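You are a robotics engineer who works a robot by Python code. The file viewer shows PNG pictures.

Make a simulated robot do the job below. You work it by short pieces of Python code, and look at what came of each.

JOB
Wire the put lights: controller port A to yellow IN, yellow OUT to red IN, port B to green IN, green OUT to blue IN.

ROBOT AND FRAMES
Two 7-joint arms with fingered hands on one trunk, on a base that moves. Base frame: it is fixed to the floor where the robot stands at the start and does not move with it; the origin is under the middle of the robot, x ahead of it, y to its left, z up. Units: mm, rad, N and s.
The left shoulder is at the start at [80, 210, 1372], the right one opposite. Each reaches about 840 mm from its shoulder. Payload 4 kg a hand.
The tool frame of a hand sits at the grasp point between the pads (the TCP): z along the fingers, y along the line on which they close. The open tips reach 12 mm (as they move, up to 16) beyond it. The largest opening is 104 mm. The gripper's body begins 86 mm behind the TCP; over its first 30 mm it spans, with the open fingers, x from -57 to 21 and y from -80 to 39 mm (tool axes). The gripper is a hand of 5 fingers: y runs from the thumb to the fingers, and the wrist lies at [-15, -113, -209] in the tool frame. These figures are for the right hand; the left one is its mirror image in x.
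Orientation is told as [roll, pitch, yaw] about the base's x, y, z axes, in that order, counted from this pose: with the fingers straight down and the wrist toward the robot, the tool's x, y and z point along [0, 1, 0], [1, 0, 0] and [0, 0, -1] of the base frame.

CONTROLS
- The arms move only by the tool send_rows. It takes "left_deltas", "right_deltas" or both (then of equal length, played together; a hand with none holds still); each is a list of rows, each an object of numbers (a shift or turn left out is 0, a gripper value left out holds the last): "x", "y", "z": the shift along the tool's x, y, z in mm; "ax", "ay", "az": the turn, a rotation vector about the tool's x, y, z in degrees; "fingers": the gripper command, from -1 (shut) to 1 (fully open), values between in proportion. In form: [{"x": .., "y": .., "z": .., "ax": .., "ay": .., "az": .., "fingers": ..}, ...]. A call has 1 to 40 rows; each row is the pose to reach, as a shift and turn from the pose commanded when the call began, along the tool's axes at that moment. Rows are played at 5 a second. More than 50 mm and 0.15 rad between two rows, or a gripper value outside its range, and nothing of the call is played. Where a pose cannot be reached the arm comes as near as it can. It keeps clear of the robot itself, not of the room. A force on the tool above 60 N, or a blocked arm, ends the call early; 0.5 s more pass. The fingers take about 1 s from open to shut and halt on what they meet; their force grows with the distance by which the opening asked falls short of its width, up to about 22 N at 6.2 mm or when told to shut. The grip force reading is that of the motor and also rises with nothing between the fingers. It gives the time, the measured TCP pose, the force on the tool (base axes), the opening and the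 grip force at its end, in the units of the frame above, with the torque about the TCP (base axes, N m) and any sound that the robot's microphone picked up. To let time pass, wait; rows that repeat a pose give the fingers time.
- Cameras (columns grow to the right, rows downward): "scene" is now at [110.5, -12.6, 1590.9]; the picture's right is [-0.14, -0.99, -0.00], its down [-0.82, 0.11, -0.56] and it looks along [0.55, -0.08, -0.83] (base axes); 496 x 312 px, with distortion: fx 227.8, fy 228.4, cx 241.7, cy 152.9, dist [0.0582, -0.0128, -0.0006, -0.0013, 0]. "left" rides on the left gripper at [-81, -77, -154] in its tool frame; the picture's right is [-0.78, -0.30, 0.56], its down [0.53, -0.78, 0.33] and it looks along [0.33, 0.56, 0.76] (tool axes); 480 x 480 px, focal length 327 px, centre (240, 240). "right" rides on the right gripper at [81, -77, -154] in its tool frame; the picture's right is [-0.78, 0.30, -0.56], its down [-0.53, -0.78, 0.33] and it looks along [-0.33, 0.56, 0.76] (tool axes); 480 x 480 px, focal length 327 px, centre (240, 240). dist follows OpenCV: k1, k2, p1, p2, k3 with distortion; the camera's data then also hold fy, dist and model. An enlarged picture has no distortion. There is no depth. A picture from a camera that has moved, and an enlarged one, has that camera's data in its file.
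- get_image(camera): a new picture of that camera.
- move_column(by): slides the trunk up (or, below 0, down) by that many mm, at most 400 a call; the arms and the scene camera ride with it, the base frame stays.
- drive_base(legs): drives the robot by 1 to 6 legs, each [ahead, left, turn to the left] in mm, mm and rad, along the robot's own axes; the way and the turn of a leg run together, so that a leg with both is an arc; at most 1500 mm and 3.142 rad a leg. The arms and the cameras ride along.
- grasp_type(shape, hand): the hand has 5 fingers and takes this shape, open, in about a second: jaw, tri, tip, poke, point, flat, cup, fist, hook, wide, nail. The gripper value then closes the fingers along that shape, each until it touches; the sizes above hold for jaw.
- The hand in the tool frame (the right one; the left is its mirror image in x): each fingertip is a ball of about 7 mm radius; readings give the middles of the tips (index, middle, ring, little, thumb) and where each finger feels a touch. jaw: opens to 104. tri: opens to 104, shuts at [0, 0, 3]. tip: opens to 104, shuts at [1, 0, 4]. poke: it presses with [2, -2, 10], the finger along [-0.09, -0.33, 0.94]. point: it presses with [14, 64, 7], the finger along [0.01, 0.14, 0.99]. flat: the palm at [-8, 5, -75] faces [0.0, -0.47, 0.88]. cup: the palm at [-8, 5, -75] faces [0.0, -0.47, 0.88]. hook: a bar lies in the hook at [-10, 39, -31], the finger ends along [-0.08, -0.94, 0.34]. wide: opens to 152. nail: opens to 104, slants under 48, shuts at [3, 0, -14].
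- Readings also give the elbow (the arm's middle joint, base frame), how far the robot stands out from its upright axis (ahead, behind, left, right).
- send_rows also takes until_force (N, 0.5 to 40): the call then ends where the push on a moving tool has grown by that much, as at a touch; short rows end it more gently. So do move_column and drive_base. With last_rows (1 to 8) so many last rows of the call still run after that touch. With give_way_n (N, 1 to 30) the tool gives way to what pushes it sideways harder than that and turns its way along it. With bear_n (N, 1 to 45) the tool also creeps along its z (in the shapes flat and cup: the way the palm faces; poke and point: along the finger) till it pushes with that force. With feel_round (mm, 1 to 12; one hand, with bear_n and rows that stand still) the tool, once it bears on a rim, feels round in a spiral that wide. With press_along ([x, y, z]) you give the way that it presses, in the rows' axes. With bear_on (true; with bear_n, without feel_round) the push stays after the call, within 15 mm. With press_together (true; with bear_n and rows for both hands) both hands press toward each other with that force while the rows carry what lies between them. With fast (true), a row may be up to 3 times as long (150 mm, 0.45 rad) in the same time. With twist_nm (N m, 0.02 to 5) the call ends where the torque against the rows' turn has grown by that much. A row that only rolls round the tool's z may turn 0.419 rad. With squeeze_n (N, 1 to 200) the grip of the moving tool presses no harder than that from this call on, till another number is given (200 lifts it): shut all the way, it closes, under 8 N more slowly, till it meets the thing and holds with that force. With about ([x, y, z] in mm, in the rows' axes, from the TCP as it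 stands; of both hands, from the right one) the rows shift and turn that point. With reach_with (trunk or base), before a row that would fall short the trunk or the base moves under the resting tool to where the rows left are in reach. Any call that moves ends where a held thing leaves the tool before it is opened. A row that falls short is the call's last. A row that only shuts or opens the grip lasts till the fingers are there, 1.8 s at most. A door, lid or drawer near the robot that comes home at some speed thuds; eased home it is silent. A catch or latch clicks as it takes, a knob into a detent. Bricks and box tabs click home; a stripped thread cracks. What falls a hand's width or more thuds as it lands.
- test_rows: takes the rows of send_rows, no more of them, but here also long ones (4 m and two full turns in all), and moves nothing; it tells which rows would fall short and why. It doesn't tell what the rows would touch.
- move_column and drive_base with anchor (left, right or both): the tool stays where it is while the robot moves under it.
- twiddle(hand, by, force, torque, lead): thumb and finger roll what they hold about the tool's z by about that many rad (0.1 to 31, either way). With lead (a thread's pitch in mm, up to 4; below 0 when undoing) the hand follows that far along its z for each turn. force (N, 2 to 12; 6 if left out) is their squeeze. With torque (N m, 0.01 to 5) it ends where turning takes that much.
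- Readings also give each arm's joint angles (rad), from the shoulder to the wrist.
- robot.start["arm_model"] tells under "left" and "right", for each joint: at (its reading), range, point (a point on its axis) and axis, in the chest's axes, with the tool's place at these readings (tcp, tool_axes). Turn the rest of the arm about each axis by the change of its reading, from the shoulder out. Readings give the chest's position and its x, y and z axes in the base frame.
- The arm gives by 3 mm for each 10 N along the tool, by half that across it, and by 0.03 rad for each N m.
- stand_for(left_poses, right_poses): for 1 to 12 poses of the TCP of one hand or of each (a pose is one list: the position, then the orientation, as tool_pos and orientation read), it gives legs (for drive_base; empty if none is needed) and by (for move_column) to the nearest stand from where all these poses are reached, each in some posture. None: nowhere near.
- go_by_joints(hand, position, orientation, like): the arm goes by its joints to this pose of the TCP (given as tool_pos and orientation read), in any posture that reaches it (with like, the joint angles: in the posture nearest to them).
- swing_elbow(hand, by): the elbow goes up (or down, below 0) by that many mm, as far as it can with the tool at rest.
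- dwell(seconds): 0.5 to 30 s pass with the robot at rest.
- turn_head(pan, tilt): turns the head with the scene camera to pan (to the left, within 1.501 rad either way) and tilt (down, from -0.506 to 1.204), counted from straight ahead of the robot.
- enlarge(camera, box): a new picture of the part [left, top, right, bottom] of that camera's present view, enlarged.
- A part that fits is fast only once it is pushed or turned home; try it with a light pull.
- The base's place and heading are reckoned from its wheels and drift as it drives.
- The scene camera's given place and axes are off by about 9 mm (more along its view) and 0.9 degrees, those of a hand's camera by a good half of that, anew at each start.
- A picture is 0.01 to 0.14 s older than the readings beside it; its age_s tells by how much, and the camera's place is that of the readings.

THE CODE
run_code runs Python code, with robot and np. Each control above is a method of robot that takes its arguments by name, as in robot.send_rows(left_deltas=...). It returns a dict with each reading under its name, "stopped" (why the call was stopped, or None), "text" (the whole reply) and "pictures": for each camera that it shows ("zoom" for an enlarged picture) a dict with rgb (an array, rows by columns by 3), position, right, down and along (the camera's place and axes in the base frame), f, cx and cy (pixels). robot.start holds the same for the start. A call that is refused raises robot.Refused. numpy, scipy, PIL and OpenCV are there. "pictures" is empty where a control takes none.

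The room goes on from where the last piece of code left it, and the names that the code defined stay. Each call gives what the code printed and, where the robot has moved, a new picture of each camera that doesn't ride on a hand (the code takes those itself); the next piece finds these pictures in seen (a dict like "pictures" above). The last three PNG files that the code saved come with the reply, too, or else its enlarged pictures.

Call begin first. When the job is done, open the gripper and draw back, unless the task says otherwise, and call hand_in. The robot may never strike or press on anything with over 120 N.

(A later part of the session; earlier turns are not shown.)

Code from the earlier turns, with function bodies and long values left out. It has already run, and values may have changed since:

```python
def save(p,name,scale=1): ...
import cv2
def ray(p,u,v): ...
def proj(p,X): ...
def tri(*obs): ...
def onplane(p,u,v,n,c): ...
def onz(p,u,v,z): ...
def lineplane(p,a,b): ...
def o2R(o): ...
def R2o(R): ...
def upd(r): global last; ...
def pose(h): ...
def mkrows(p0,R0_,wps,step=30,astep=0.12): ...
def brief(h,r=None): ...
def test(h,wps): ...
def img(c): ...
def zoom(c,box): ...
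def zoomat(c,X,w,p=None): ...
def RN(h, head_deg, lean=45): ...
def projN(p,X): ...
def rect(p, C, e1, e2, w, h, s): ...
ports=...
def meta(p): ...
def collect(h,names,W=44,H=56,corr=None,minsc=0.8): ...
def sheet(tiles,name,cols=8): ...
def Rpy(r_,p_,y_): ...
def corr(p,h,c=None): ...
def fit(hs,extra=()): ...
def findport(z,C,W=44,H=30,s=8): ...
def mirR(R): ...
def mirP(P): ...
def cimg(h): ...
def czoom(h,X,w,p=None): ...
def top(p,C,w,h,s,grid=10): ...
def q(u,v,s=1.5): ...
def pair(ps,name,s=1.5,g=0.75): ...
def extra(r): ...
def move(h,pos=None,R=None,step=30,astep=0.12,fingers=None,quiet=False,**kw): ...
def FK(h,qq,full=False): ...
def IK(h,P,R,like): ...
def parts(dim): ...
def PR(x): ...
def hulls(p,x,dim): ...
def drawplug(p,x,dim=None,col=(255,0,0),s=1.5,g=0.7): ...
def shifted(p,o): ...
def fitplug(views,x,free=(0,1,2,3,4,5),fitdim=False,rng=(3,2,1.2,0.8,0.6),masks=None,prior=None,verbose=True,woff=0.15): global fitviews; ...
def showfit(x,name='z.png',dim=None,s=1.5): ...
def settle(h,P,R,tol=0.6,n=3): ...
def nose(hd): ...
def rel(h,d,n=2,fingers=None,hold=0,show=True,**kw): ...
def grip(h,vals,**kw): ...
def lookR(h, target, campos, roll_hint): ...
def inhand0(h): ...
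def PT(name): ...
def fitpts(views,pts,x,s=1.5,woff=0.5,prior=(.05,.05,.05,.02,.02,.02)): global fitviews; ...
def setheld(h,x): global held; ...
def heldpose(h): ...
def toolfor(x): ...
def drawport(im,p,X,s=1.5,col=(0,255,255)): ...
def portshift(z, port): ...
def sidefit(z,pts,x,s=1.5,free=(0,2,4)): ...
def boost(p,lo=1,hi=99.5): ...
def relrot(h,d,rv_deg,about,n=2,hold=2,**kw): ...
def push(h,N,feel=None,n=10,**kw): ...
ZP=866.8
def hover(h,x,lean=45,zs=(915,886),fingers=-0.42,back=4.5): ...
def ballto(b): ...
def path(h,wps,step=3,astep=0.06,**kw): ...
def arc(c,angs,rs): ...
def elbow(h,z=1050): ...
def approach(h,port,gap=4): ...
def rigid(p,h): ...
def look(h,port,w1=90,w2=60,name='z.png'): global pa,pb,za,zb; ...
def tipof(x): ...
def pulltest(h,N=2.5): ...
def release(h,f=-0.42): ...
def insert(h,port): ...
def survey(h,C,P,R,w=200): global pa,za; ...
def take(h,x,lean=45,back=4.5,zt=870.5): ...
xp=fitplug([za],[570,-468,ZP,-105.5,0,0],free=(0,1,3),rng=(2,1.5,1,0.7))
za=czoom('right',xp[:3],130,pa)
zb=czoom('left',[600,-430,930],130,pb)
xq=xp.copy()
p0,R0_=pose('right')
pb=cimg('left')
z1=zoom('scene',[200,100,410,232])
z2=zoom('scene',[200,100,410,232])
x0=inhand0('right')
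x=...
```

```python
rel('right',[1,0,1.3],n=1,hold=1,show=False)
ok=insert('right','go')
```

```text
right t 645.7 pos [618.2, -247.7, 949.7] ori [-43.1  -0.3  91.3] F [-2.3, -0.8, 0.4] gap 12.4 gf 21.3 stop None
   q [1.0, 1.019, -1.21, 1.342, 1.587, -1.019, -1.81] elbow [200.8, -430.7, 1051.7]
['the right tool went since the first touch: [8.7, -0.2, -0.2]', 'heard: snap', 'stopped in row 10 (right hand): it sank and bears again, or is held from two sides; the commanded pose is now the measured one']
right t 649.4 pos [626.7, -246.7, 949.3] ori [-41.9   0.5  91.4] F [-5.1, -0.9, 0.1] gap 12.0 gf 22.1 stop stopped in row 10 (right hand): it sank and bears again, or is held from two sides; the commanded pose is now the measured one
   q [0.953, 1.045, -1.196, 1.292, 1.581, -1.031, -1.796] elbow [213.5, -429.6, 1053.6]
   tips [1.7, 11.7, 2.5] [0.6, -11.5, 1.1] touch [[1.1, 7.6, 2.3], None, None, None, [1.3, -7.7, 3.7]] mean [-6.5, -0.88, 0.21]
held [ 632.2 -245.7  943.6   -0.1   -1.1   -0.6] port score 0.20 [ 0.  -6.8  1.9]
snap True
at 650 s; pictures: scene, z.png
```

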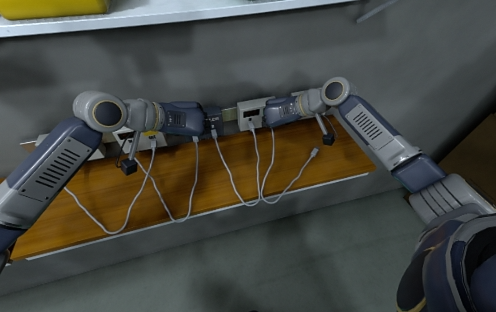

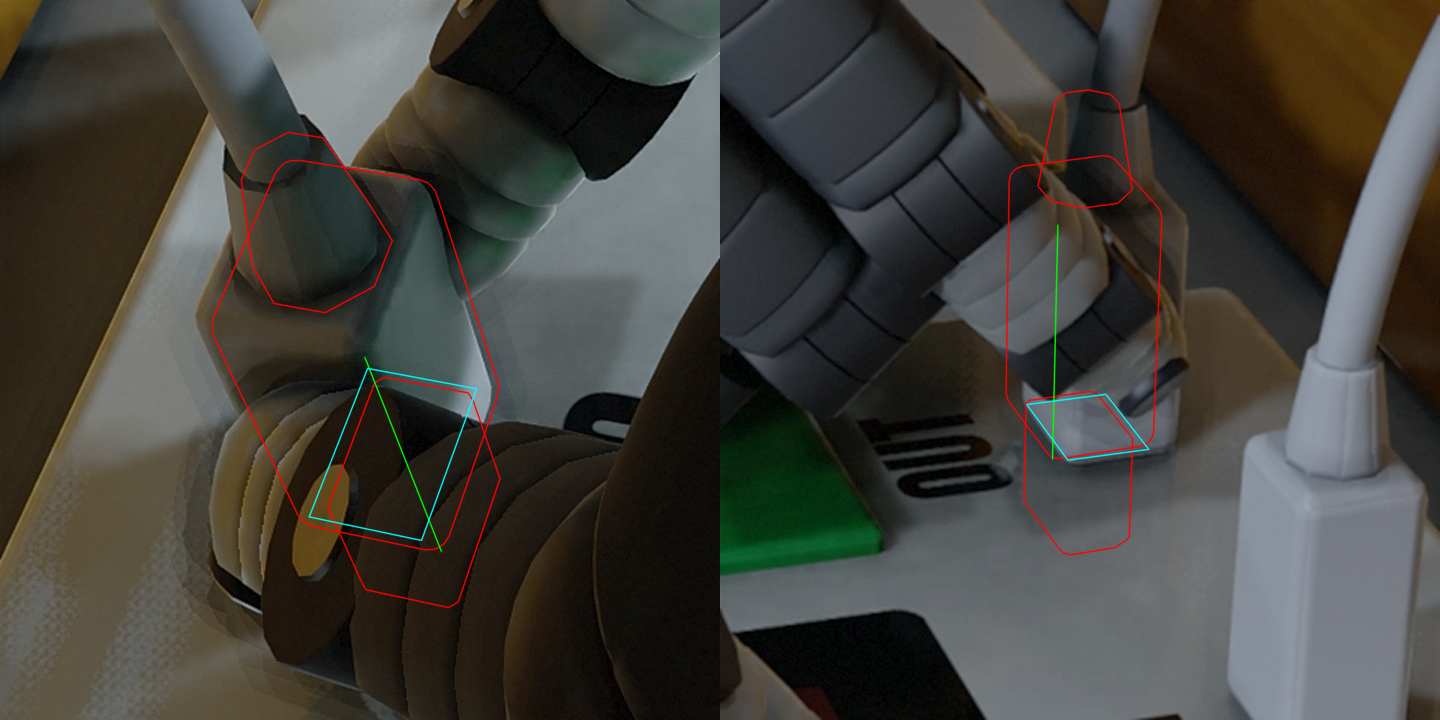

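```python
if pulltest('right'):
    release('right',-0.55)
    move('right',[570,-340,1010],RN('right',-30,25),quiet=True,fingers=-0.45)
    survey('right',[540,-385,867],[565,-425,965],Rpy(0,0,25))
```

```text
back 2.3 x 625.6 F -0.8
  back 3.5 x 625.1 F 2.3
  back 4.2 x 625.1 F 1.7
  back 4.9 x 626.7 F 3.3
holds [-0.85, -0.87, 0.02] [ 627.4 -246.2  949.8]
right t 656.3 pos [627.1, -245.2, 948.6] ori [-42.    0.5  91.3] F [0.5, 0.0, 0.8] gap 23.6 gf 0.0 stop None
   q [0.956, 1.042, -1.194, 1.297, 1.576, -1.031, -1.796] elbow [212.3, -429.8, 1055.8]
   tips [0.1, 18.4, 3.7] [-0.2, -19.4, 2.9] touch None mean [-0.43, -0.31, -0.06]
right t 661.6 pos [567.0, -426.0, 968.0] ori [-0.2 -0.1 25. ] F [0.7, -0.2, -0.7] gap 28.7 gf 0.0 stop None
   q [1.159, 1.222, -1.164, 1.187, 1.415, -1.227, -0.56] elbow [177.3, -471.1, 1105.2]
at 662 s; pictures: scene, t.png, z.png
```

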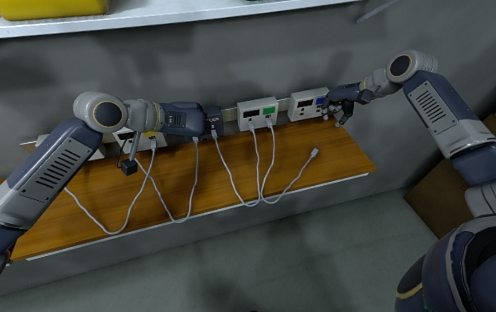

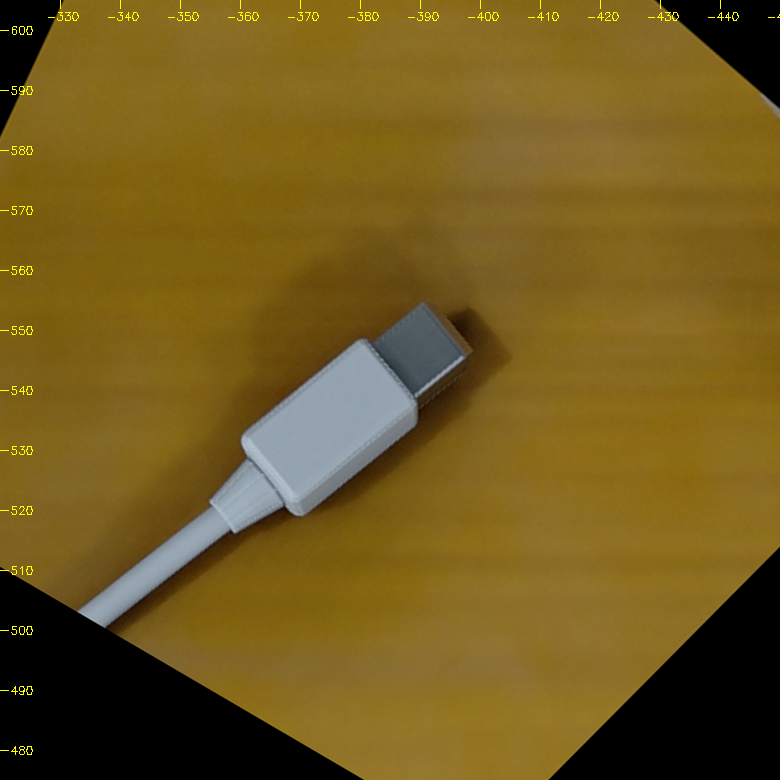

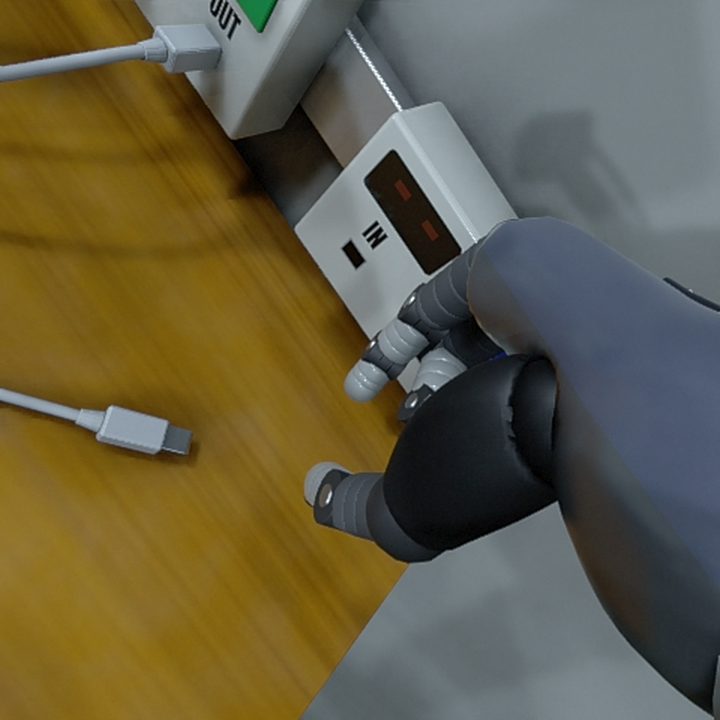

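```python
xp=fitplug([za],[535,-374.5,ZP,-52,0,0],free=(0,1,3),rng=(2,1.5,1,0.7))
move('left',[578,-125,1025],RN('left',-20,45),quiet=True); brief('left')
x2=hover('right',xp)
take('right',xp)
```

```text
plug [ 534.8 -374.7  866.8  -51.     0.     0. ] n 97 med 0.09 off [0. 0.] 
left t 663.5 pos [577.3, -124.9, 1023.6] ori [  45.    -0.1 -109.9] F [-0.4, 0.4, 0.5] gap 25.9 gf 0.0 stop None
   q [0.199, 1.19, -1.178, 1.354, 1.258, -0.88, -1.218] elbow [349.2, 283.6, 1093.9]
right t 668.5 pos [532.6, -372.6, 887.8] ori [-45.1   0.1  39.1] F [0.2, -0.4, -0.3] gap 30.5 gf 0.1 stop None
   q [1.513, 0.834, -1.677, 1.784, 0.386, -0.744, -0.489] elbow [74.4, -434.2, 1010.8]
plug [ 534.2 -376.9  866.8  -50.6    0.     0. ] n 67 med 0.11 off [0. 0.] 
right t 669.2 pos [533.1, -370.6, 878.0] ori [-45.1   0.1  39.1] F [-0.6, -0.4, -0.5] gap 30.5 gf 0.0 stop None
   q [1.517, 0.815, -1.689, 1.772, 0.365, -0.73, -0.489] elbow [70.2, -431.8, 1007.2]
z [ 529.2 -370.2  870.3] None
right t 673.3 pos [529.2, -370.6, 870.4] ori [-44.8  -0.2  39. ] F [-1.2, 0.0, 0.8] gap 13.8 gf 22.5 stop None
   q [1.536, 0.796, -1.707, 1.763, 0.353, -0.712, -0.49] elbow [68.1, -426.4, 1004.7]
   tips [1.1, 11.3, 2.7] [0.0, -12.0, 2.4] touch [[0.8, 7.8, 2.3], None, None, None, [0.4, -6.8, 1.3]] mean [0.26, 0.07, 0.42]
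at 673 s; pictures: scene, z.png
```

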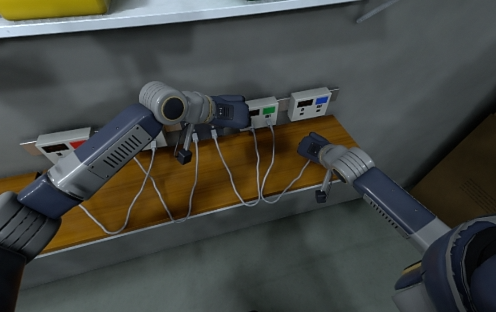

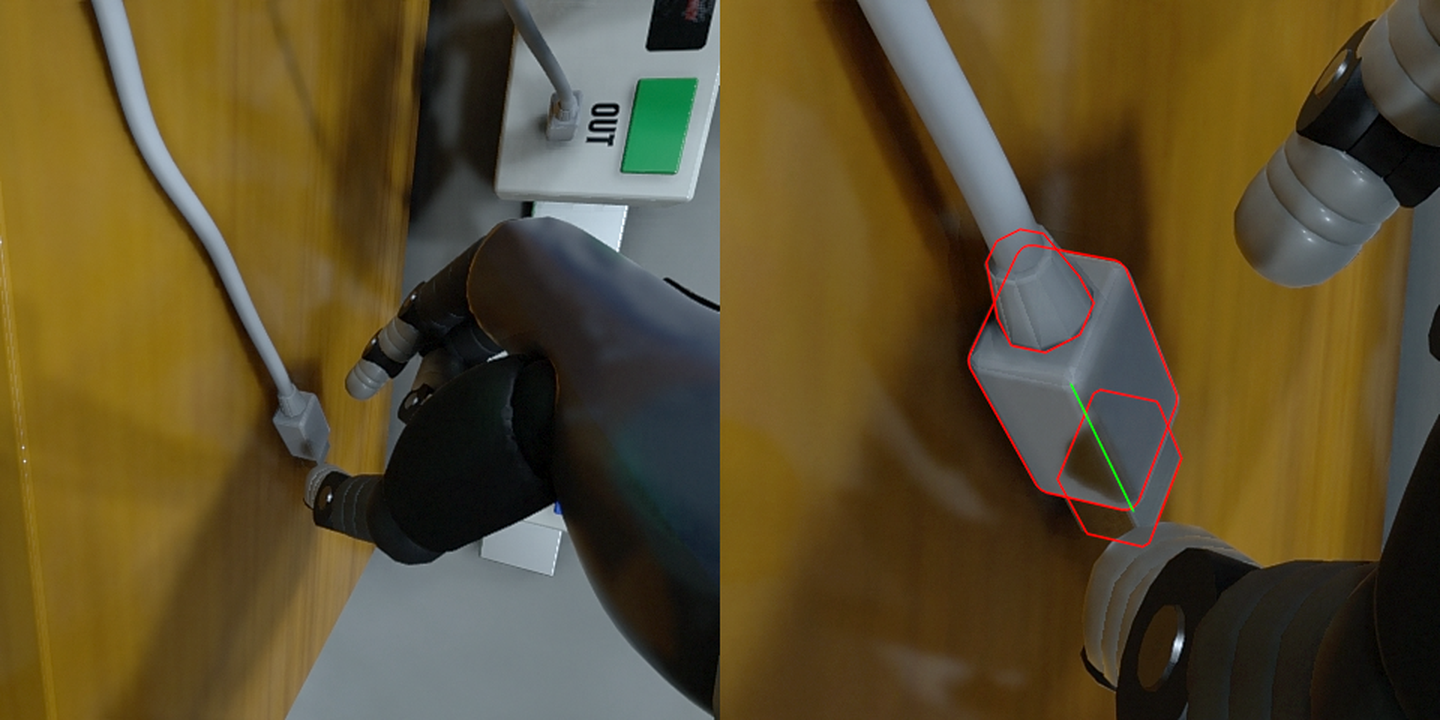

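```python
p0,R0_=pose('right')
move('right',p0+[6,0,25],R0_,step=7,quiet=True)
move('right',[598,-366,947],RN('right',0,45),step=10,astep=0.1); elbow('right',1040)
x0=inhand0('right'); x0[2]-=1; x0[0]+=2; setheld('right',x0)
look('right','bi',w2=70)
```

```text
right t 676.8 pos [597.4, -367.6, 945.5] ori [-44.9   0.1  90. ] F [-0.1, 0.7, -0.7] gap 13.7 gf 22.0 stop None
   q [1.223, 1.237, -1.477, 1.18, 2.089, -0.981, -2.194] elbow [159.4, -483.6, 1113.1]
held [ 606.  -368.6  942.1   -0.1   -0.1   -0.1] port score 0.96 [ 0.  -1.8  1.4]
at 679 s; pictures: scene, z.png
```

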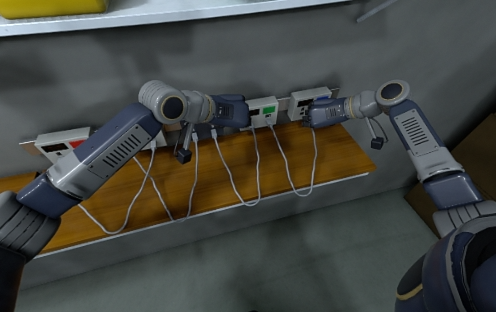

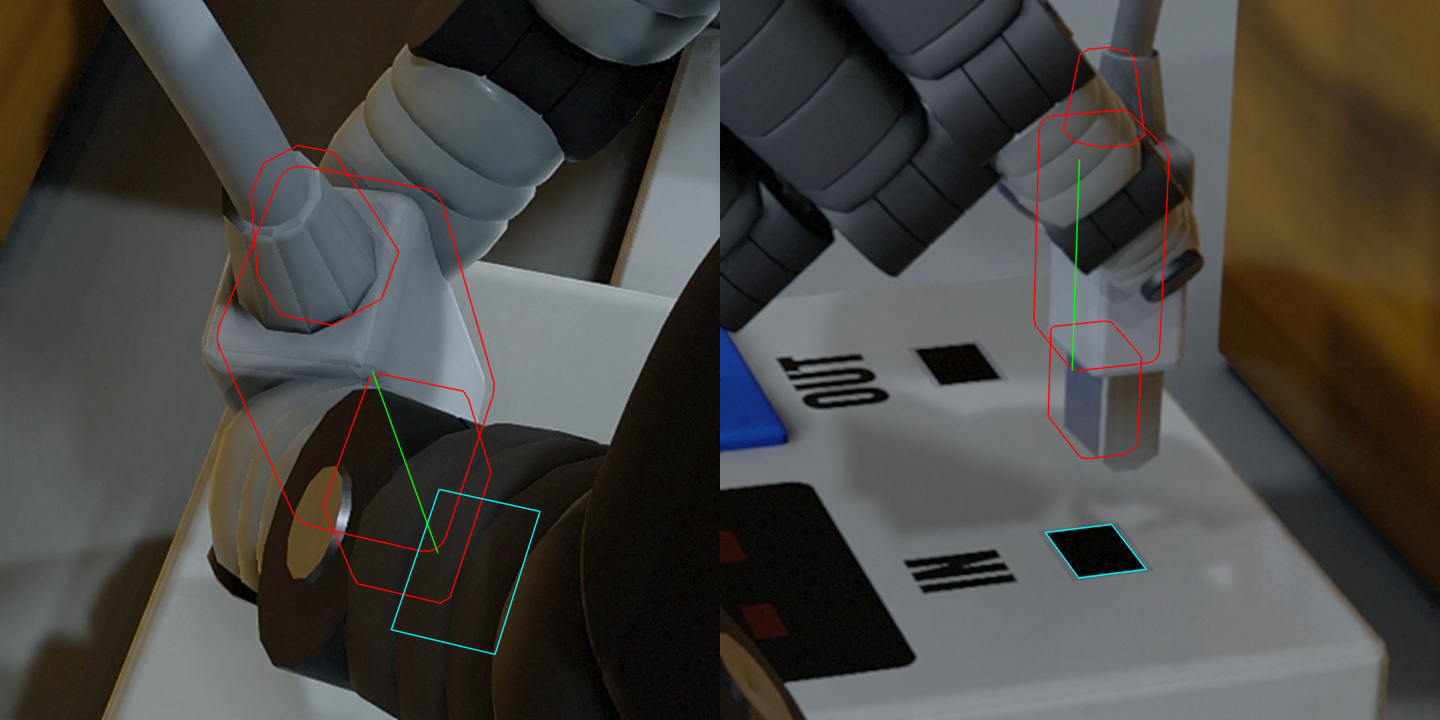

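```python
x=fitpts([za,zb],[dict(rul=(408,205),rdr=(206,350),b=(272,192),ful=(484,385),rur=(365,372)),dict(fdl=(462,365),ful=(377,372),fur=(332,328),rdl=(472,165),tdl=(438,454),tul=(383,461),tur=(345,420),b=(410,53))],heldpose('right'))
showfit(x,'z2.png'); setheld('right',x)
approach('right','bi')
```

```text
plug [ 607.  -368.4  940.2    0.3    1.    -3.6] off [-0.5 -0.5 -0.8  0.1] res [ 0.2 -0.6  0.   0.1  0.4  0.2 -0.6 -0.1 -0.4  0.  -0.5 -0.1  0.   0.2  0.3  0.3  0.  -1.  -0.3 -0.3 -0.2 -0.3  0.1  0.2  0.3  1.1]
right t 680.6 pos [608.8, -368.0, 948.1] ori [-43.8  -3.6  89.3] F [-0.1, -0.3, -1.0] gap 13.9 gf 21.9 stop None
   q [1.098, 1.019, -1.035, 1.105, 1.723, -1.23, -2.107] elbow [179.0, -443.1, 1044.6]
held [ 616.2 -367.5  942.2   -0.     0.1   -0.1] port score 0.51 [ 0.  -1.8  1.3]
at 681 s; pictures: scene, z2.png, z.png
```

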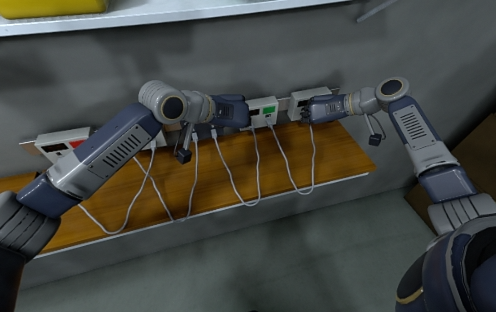

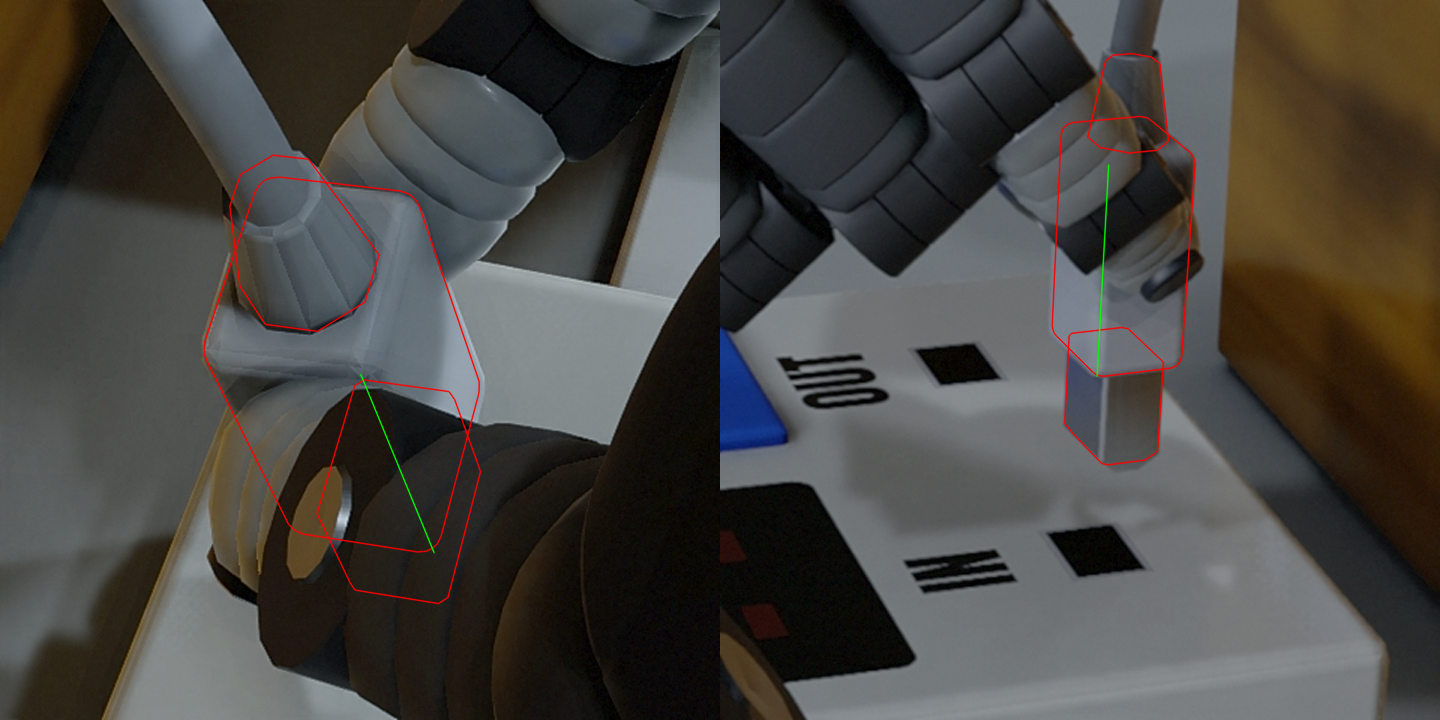

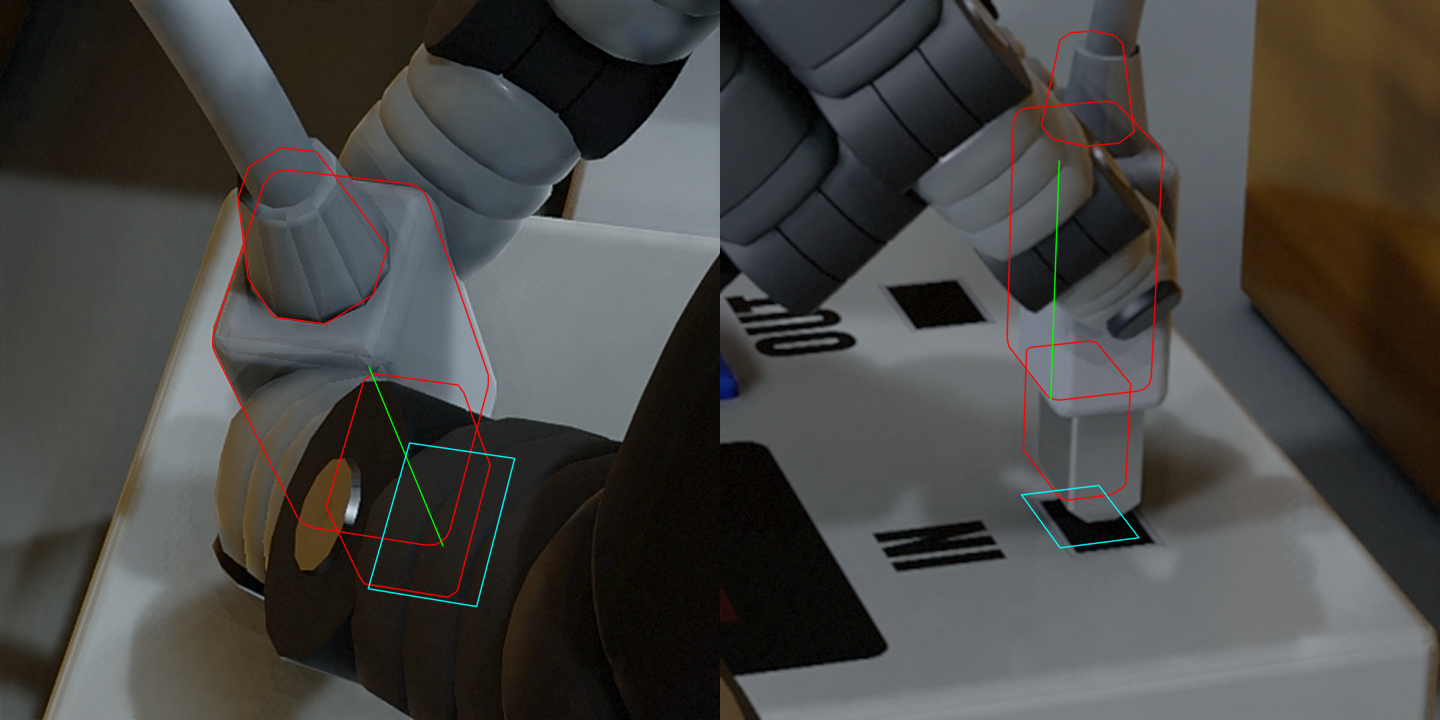

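```python
rel('right',[0,1.3,-0.2],n=1,hold=1,show=False)
ok=insert('right','bi')
```

```text
["stopped in row 8 (right hand): the force on the tool changed by as much as was asked; the commanded pose now lies on the row's line, as far along as the tool got"]
right t 683.9 pos [612.9, -366.6, 949.7] ori [-43.9  -3.4  89.2] F [-2.1, -0.1, -0.1] gap 13.8 gf 22.4 stop stopped in row 8 (right hand): the force on the tool changed by as much as was asked; the commanded pose now lies on the row's line, as far along as the tool got
   q [1.08, 1.026, -1.028, 1.087, 1.721, -1.227, -2.108] elbow [185.9, -440.2, 1048.0]
['the right tool went since the first touch: [12.0, 0.7, 0.1]', 'heard: snap', 'stopped in row 10 (right hand): it sank and bears again, or is held from two sides; the commanded pose is now the measured one']
right t 688.0 pos [624.5, -365.9, 948.0] ori [-41.9  -3.5  90.5] F [-4.4, 1.0, -1.4] gap 13.9 gf 22.7 stop stopped in row 10 (right hand): it sank and bears again, or is held from two sides; the commanded pose is now the measured one
   q [1.011, 1.07, -1.004, 0.984, 1.735, -1.265, -2.126] elbow [202.5, -436.6, 1057.7]
   tips [1.1, 11.0, 2.8] [1.7, -12.6, 2.0] touch [[0.4, 6.8, 3.7], None, None, None, [1.7, -7.7, 2.4]] mean [-6.05, -0.46, 0.38]
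held [ 631.6 -365.3  941.8    1.1   -1.9   -0.1] port score 0.19 [ 0.  -7.1  1.8]
snap True
at 688 s; pictures: scene, z.png
```

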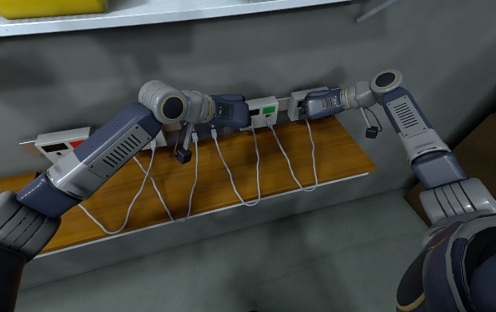

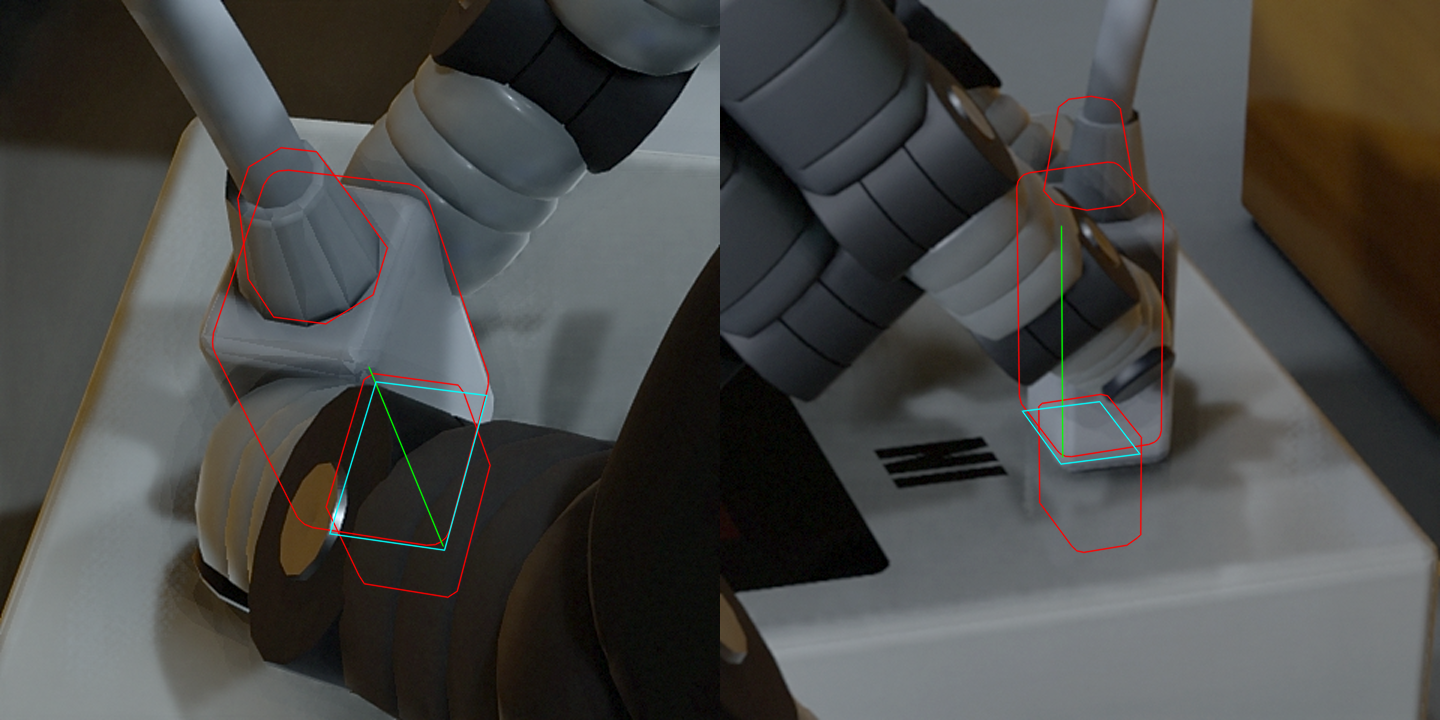

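```python
if pulltest('right'):
    release('right',-0.45)
    move('right',[570,-440,1030],RN('right',0,40),quiet=True)
    move('left',[570,150,1030],RN('left',-10,40),quiet=True)
    upd(robot.dwell(seconds=3))
    tiles=[]
    def shot(h,n):
        z=czoom(h,ports[n]-[14,0,0],70); im=np.clip((z['rgb']/255.)**0.7*280,0,255).astype(np.uint8); im=cv2.resize(im,(360,360),interpolation=cv2.INTER_AREA); cv2.putText(im,n,(8,28),0,1,(255,255,0),2); tiles.append(im)
    move('right',[570,-520,1030],RN('right',5,35),quiet=True); upd(robot.dwell(seconds=0.5)); shot('right','bi')
    move('right',[570,-400,1030],RN('right',5,35),quiet=True); upd(robot.dwell(seconds=0.5)); shot('right','go'); shot('right','gi')
    shot('left','B'); shot('left','A')
    move('left',[570,330,1030],RN('left',-5,35),quiet=True); upd(robot.dwell(seconds=0.5)); shot('left','yo'); shot('left','yi')
    move('left',[560,500,1030],RN('left',-5,35),quiet=True); upd(robot.dwell(seconds=0.5)); shot('left','ri')
    sheet(tiles,'t.png',4); brief('left'); brief('right')
```

```text
back 2.2 x 624.8 F 0.2
  back 3.2 x 624.7 F 1.2
  back 3.9 x 624.4 F 3.2
holds [0.08, 0.82, -0.43] [ 624.6 -366.9  948.1]
right t 693.5 pos [624.8, -366.9, 948.1] ori [-42.1  -3.6  90.4] F [0.4, -0.4, 0.1] gap 27.6 gf 0.1 stop None
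   q [1.016, 1.066, -1.002, 0.988, 1.733, -1.265, -2.128] elbow [200.0, -438.4, 1056.4]
   tips [-0.1, 20.4, 4.5] [-0.6, -21.7, 3.6] touch None mean [-0.29, 0.05, 0.13]
left t 710.3 pos [557.8, 502.0, 1030.4] ori [ 34.7   0.  -95.1] F [-0.5, 1.1, 0.3] gap 25.9 gf 0.0 stop None
   q [1.065, 1.381, -0.892, 0.604, 1.763, -1.726, -2.306] elbow [206.8, 474.3, 1144.1]
right t 710.3 pos [570.7, -400.1, 1029.7] ori [-35.2   0.3  95.2] F [0.9, 0.2, 0.4] gap 27.5 gf 0.0 stop None
   q [1.103, 1.26, -0.979, 1.049, 1.782, -1.546, -1.998] elbow [193.8, -470.9, 1109.1]
at 710 s; pictures: scene, t.png
```

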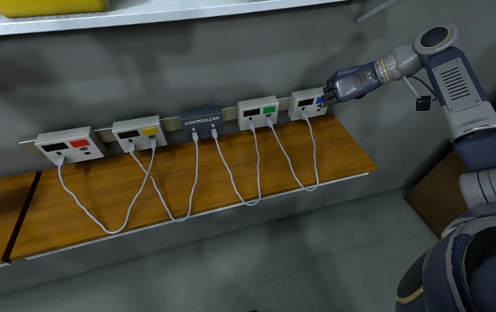

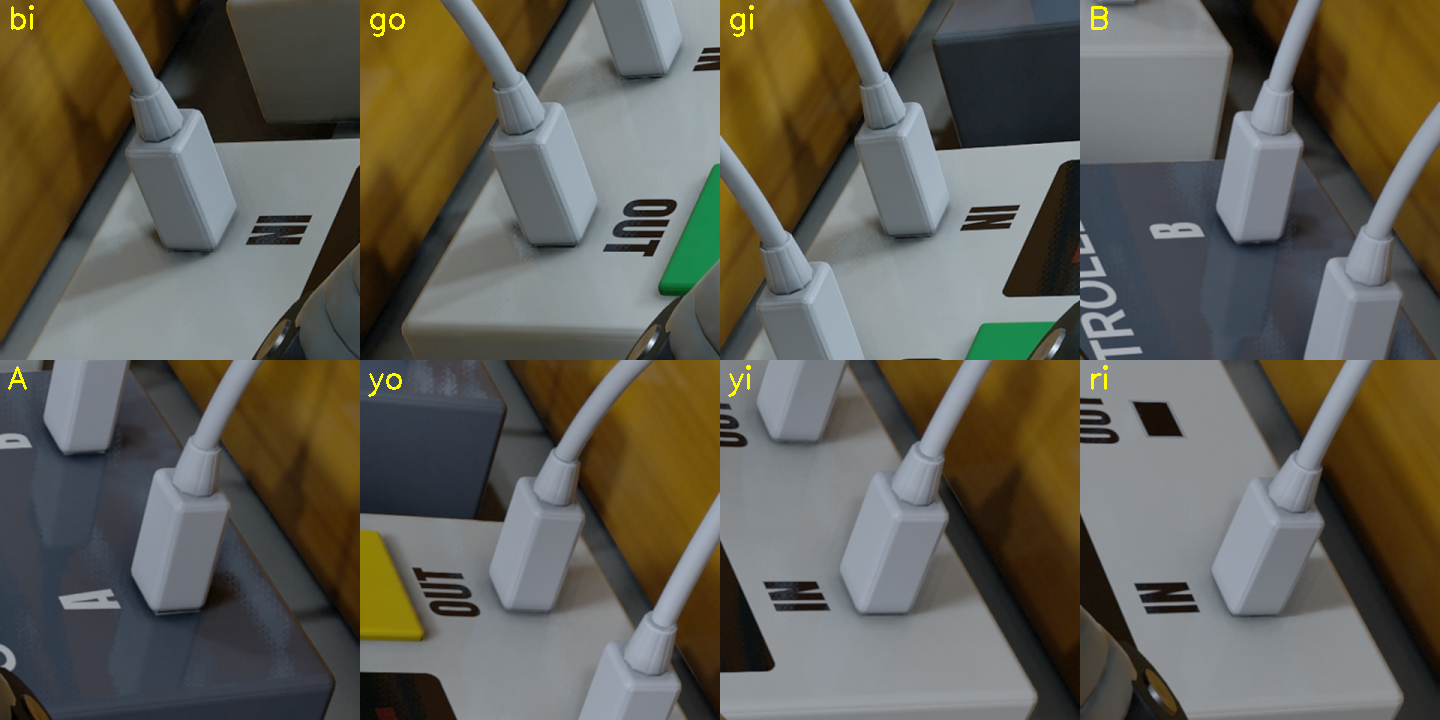

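```python
move('left',[400,480,1080],RN('left',30,25),quiet=True)
move('right',[400,-480,1080],RN('right',-30,25),quiet=True)
upd(robot.send_rows(left_deltas=[{'fingers':1.0}]*3,right_deltas=[{'fingers':1.0}]*3))
upd(robot.turn_head(pan=0.0,tilt=0.7)); upd(robot.dwell(seconds=5)); brief('left'); brief('right')
z1=zoom('scene',[90,115,270,265]); z2=zoom('scene',[230,115,410,265]); pair([z1,z2],'z.png',1.5)
```

```text
left t 726.6 pos [399.0, 481.6, 1081.9] ori [ 25.   -0.1 -60.1] F [-0.6, 0.8, -0.1] gap 98.6 gf 0.0 stop None
   q [1.642, 1.22, -0.904, 1.587, 1.696, -1.627, -1.319] elbow [43.6, 486.8, 1095.9]
right t 726.6 pos [398.1, -479.0, 1082.4] ori [-24.9  -0.1  60.1] F [-0.1, -1.0, -0.3] gap 97.7 gf 0.1 stop None
   q [1.665, 1.241, -0.939, 1.6, 1.723, -1.6, -1.311] elbow [39.3, -486.7, 1099.6]
at 728 s; pictures: scene, z.png
```

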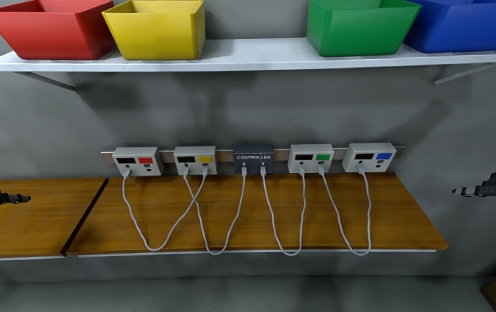

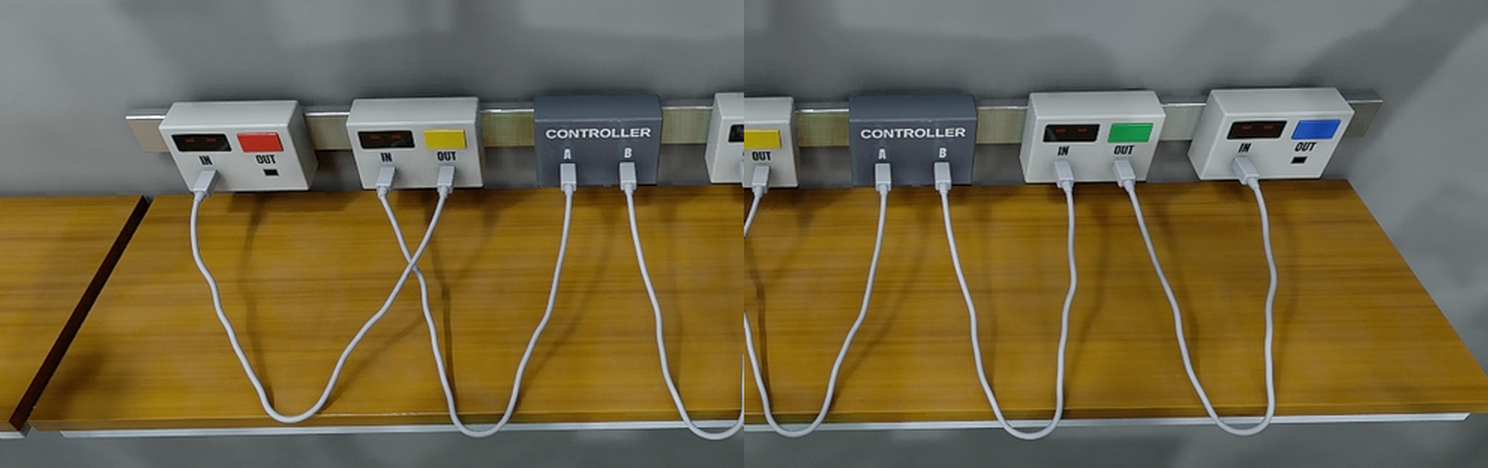

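Request:
hand_in()

```text
Handed in.
```

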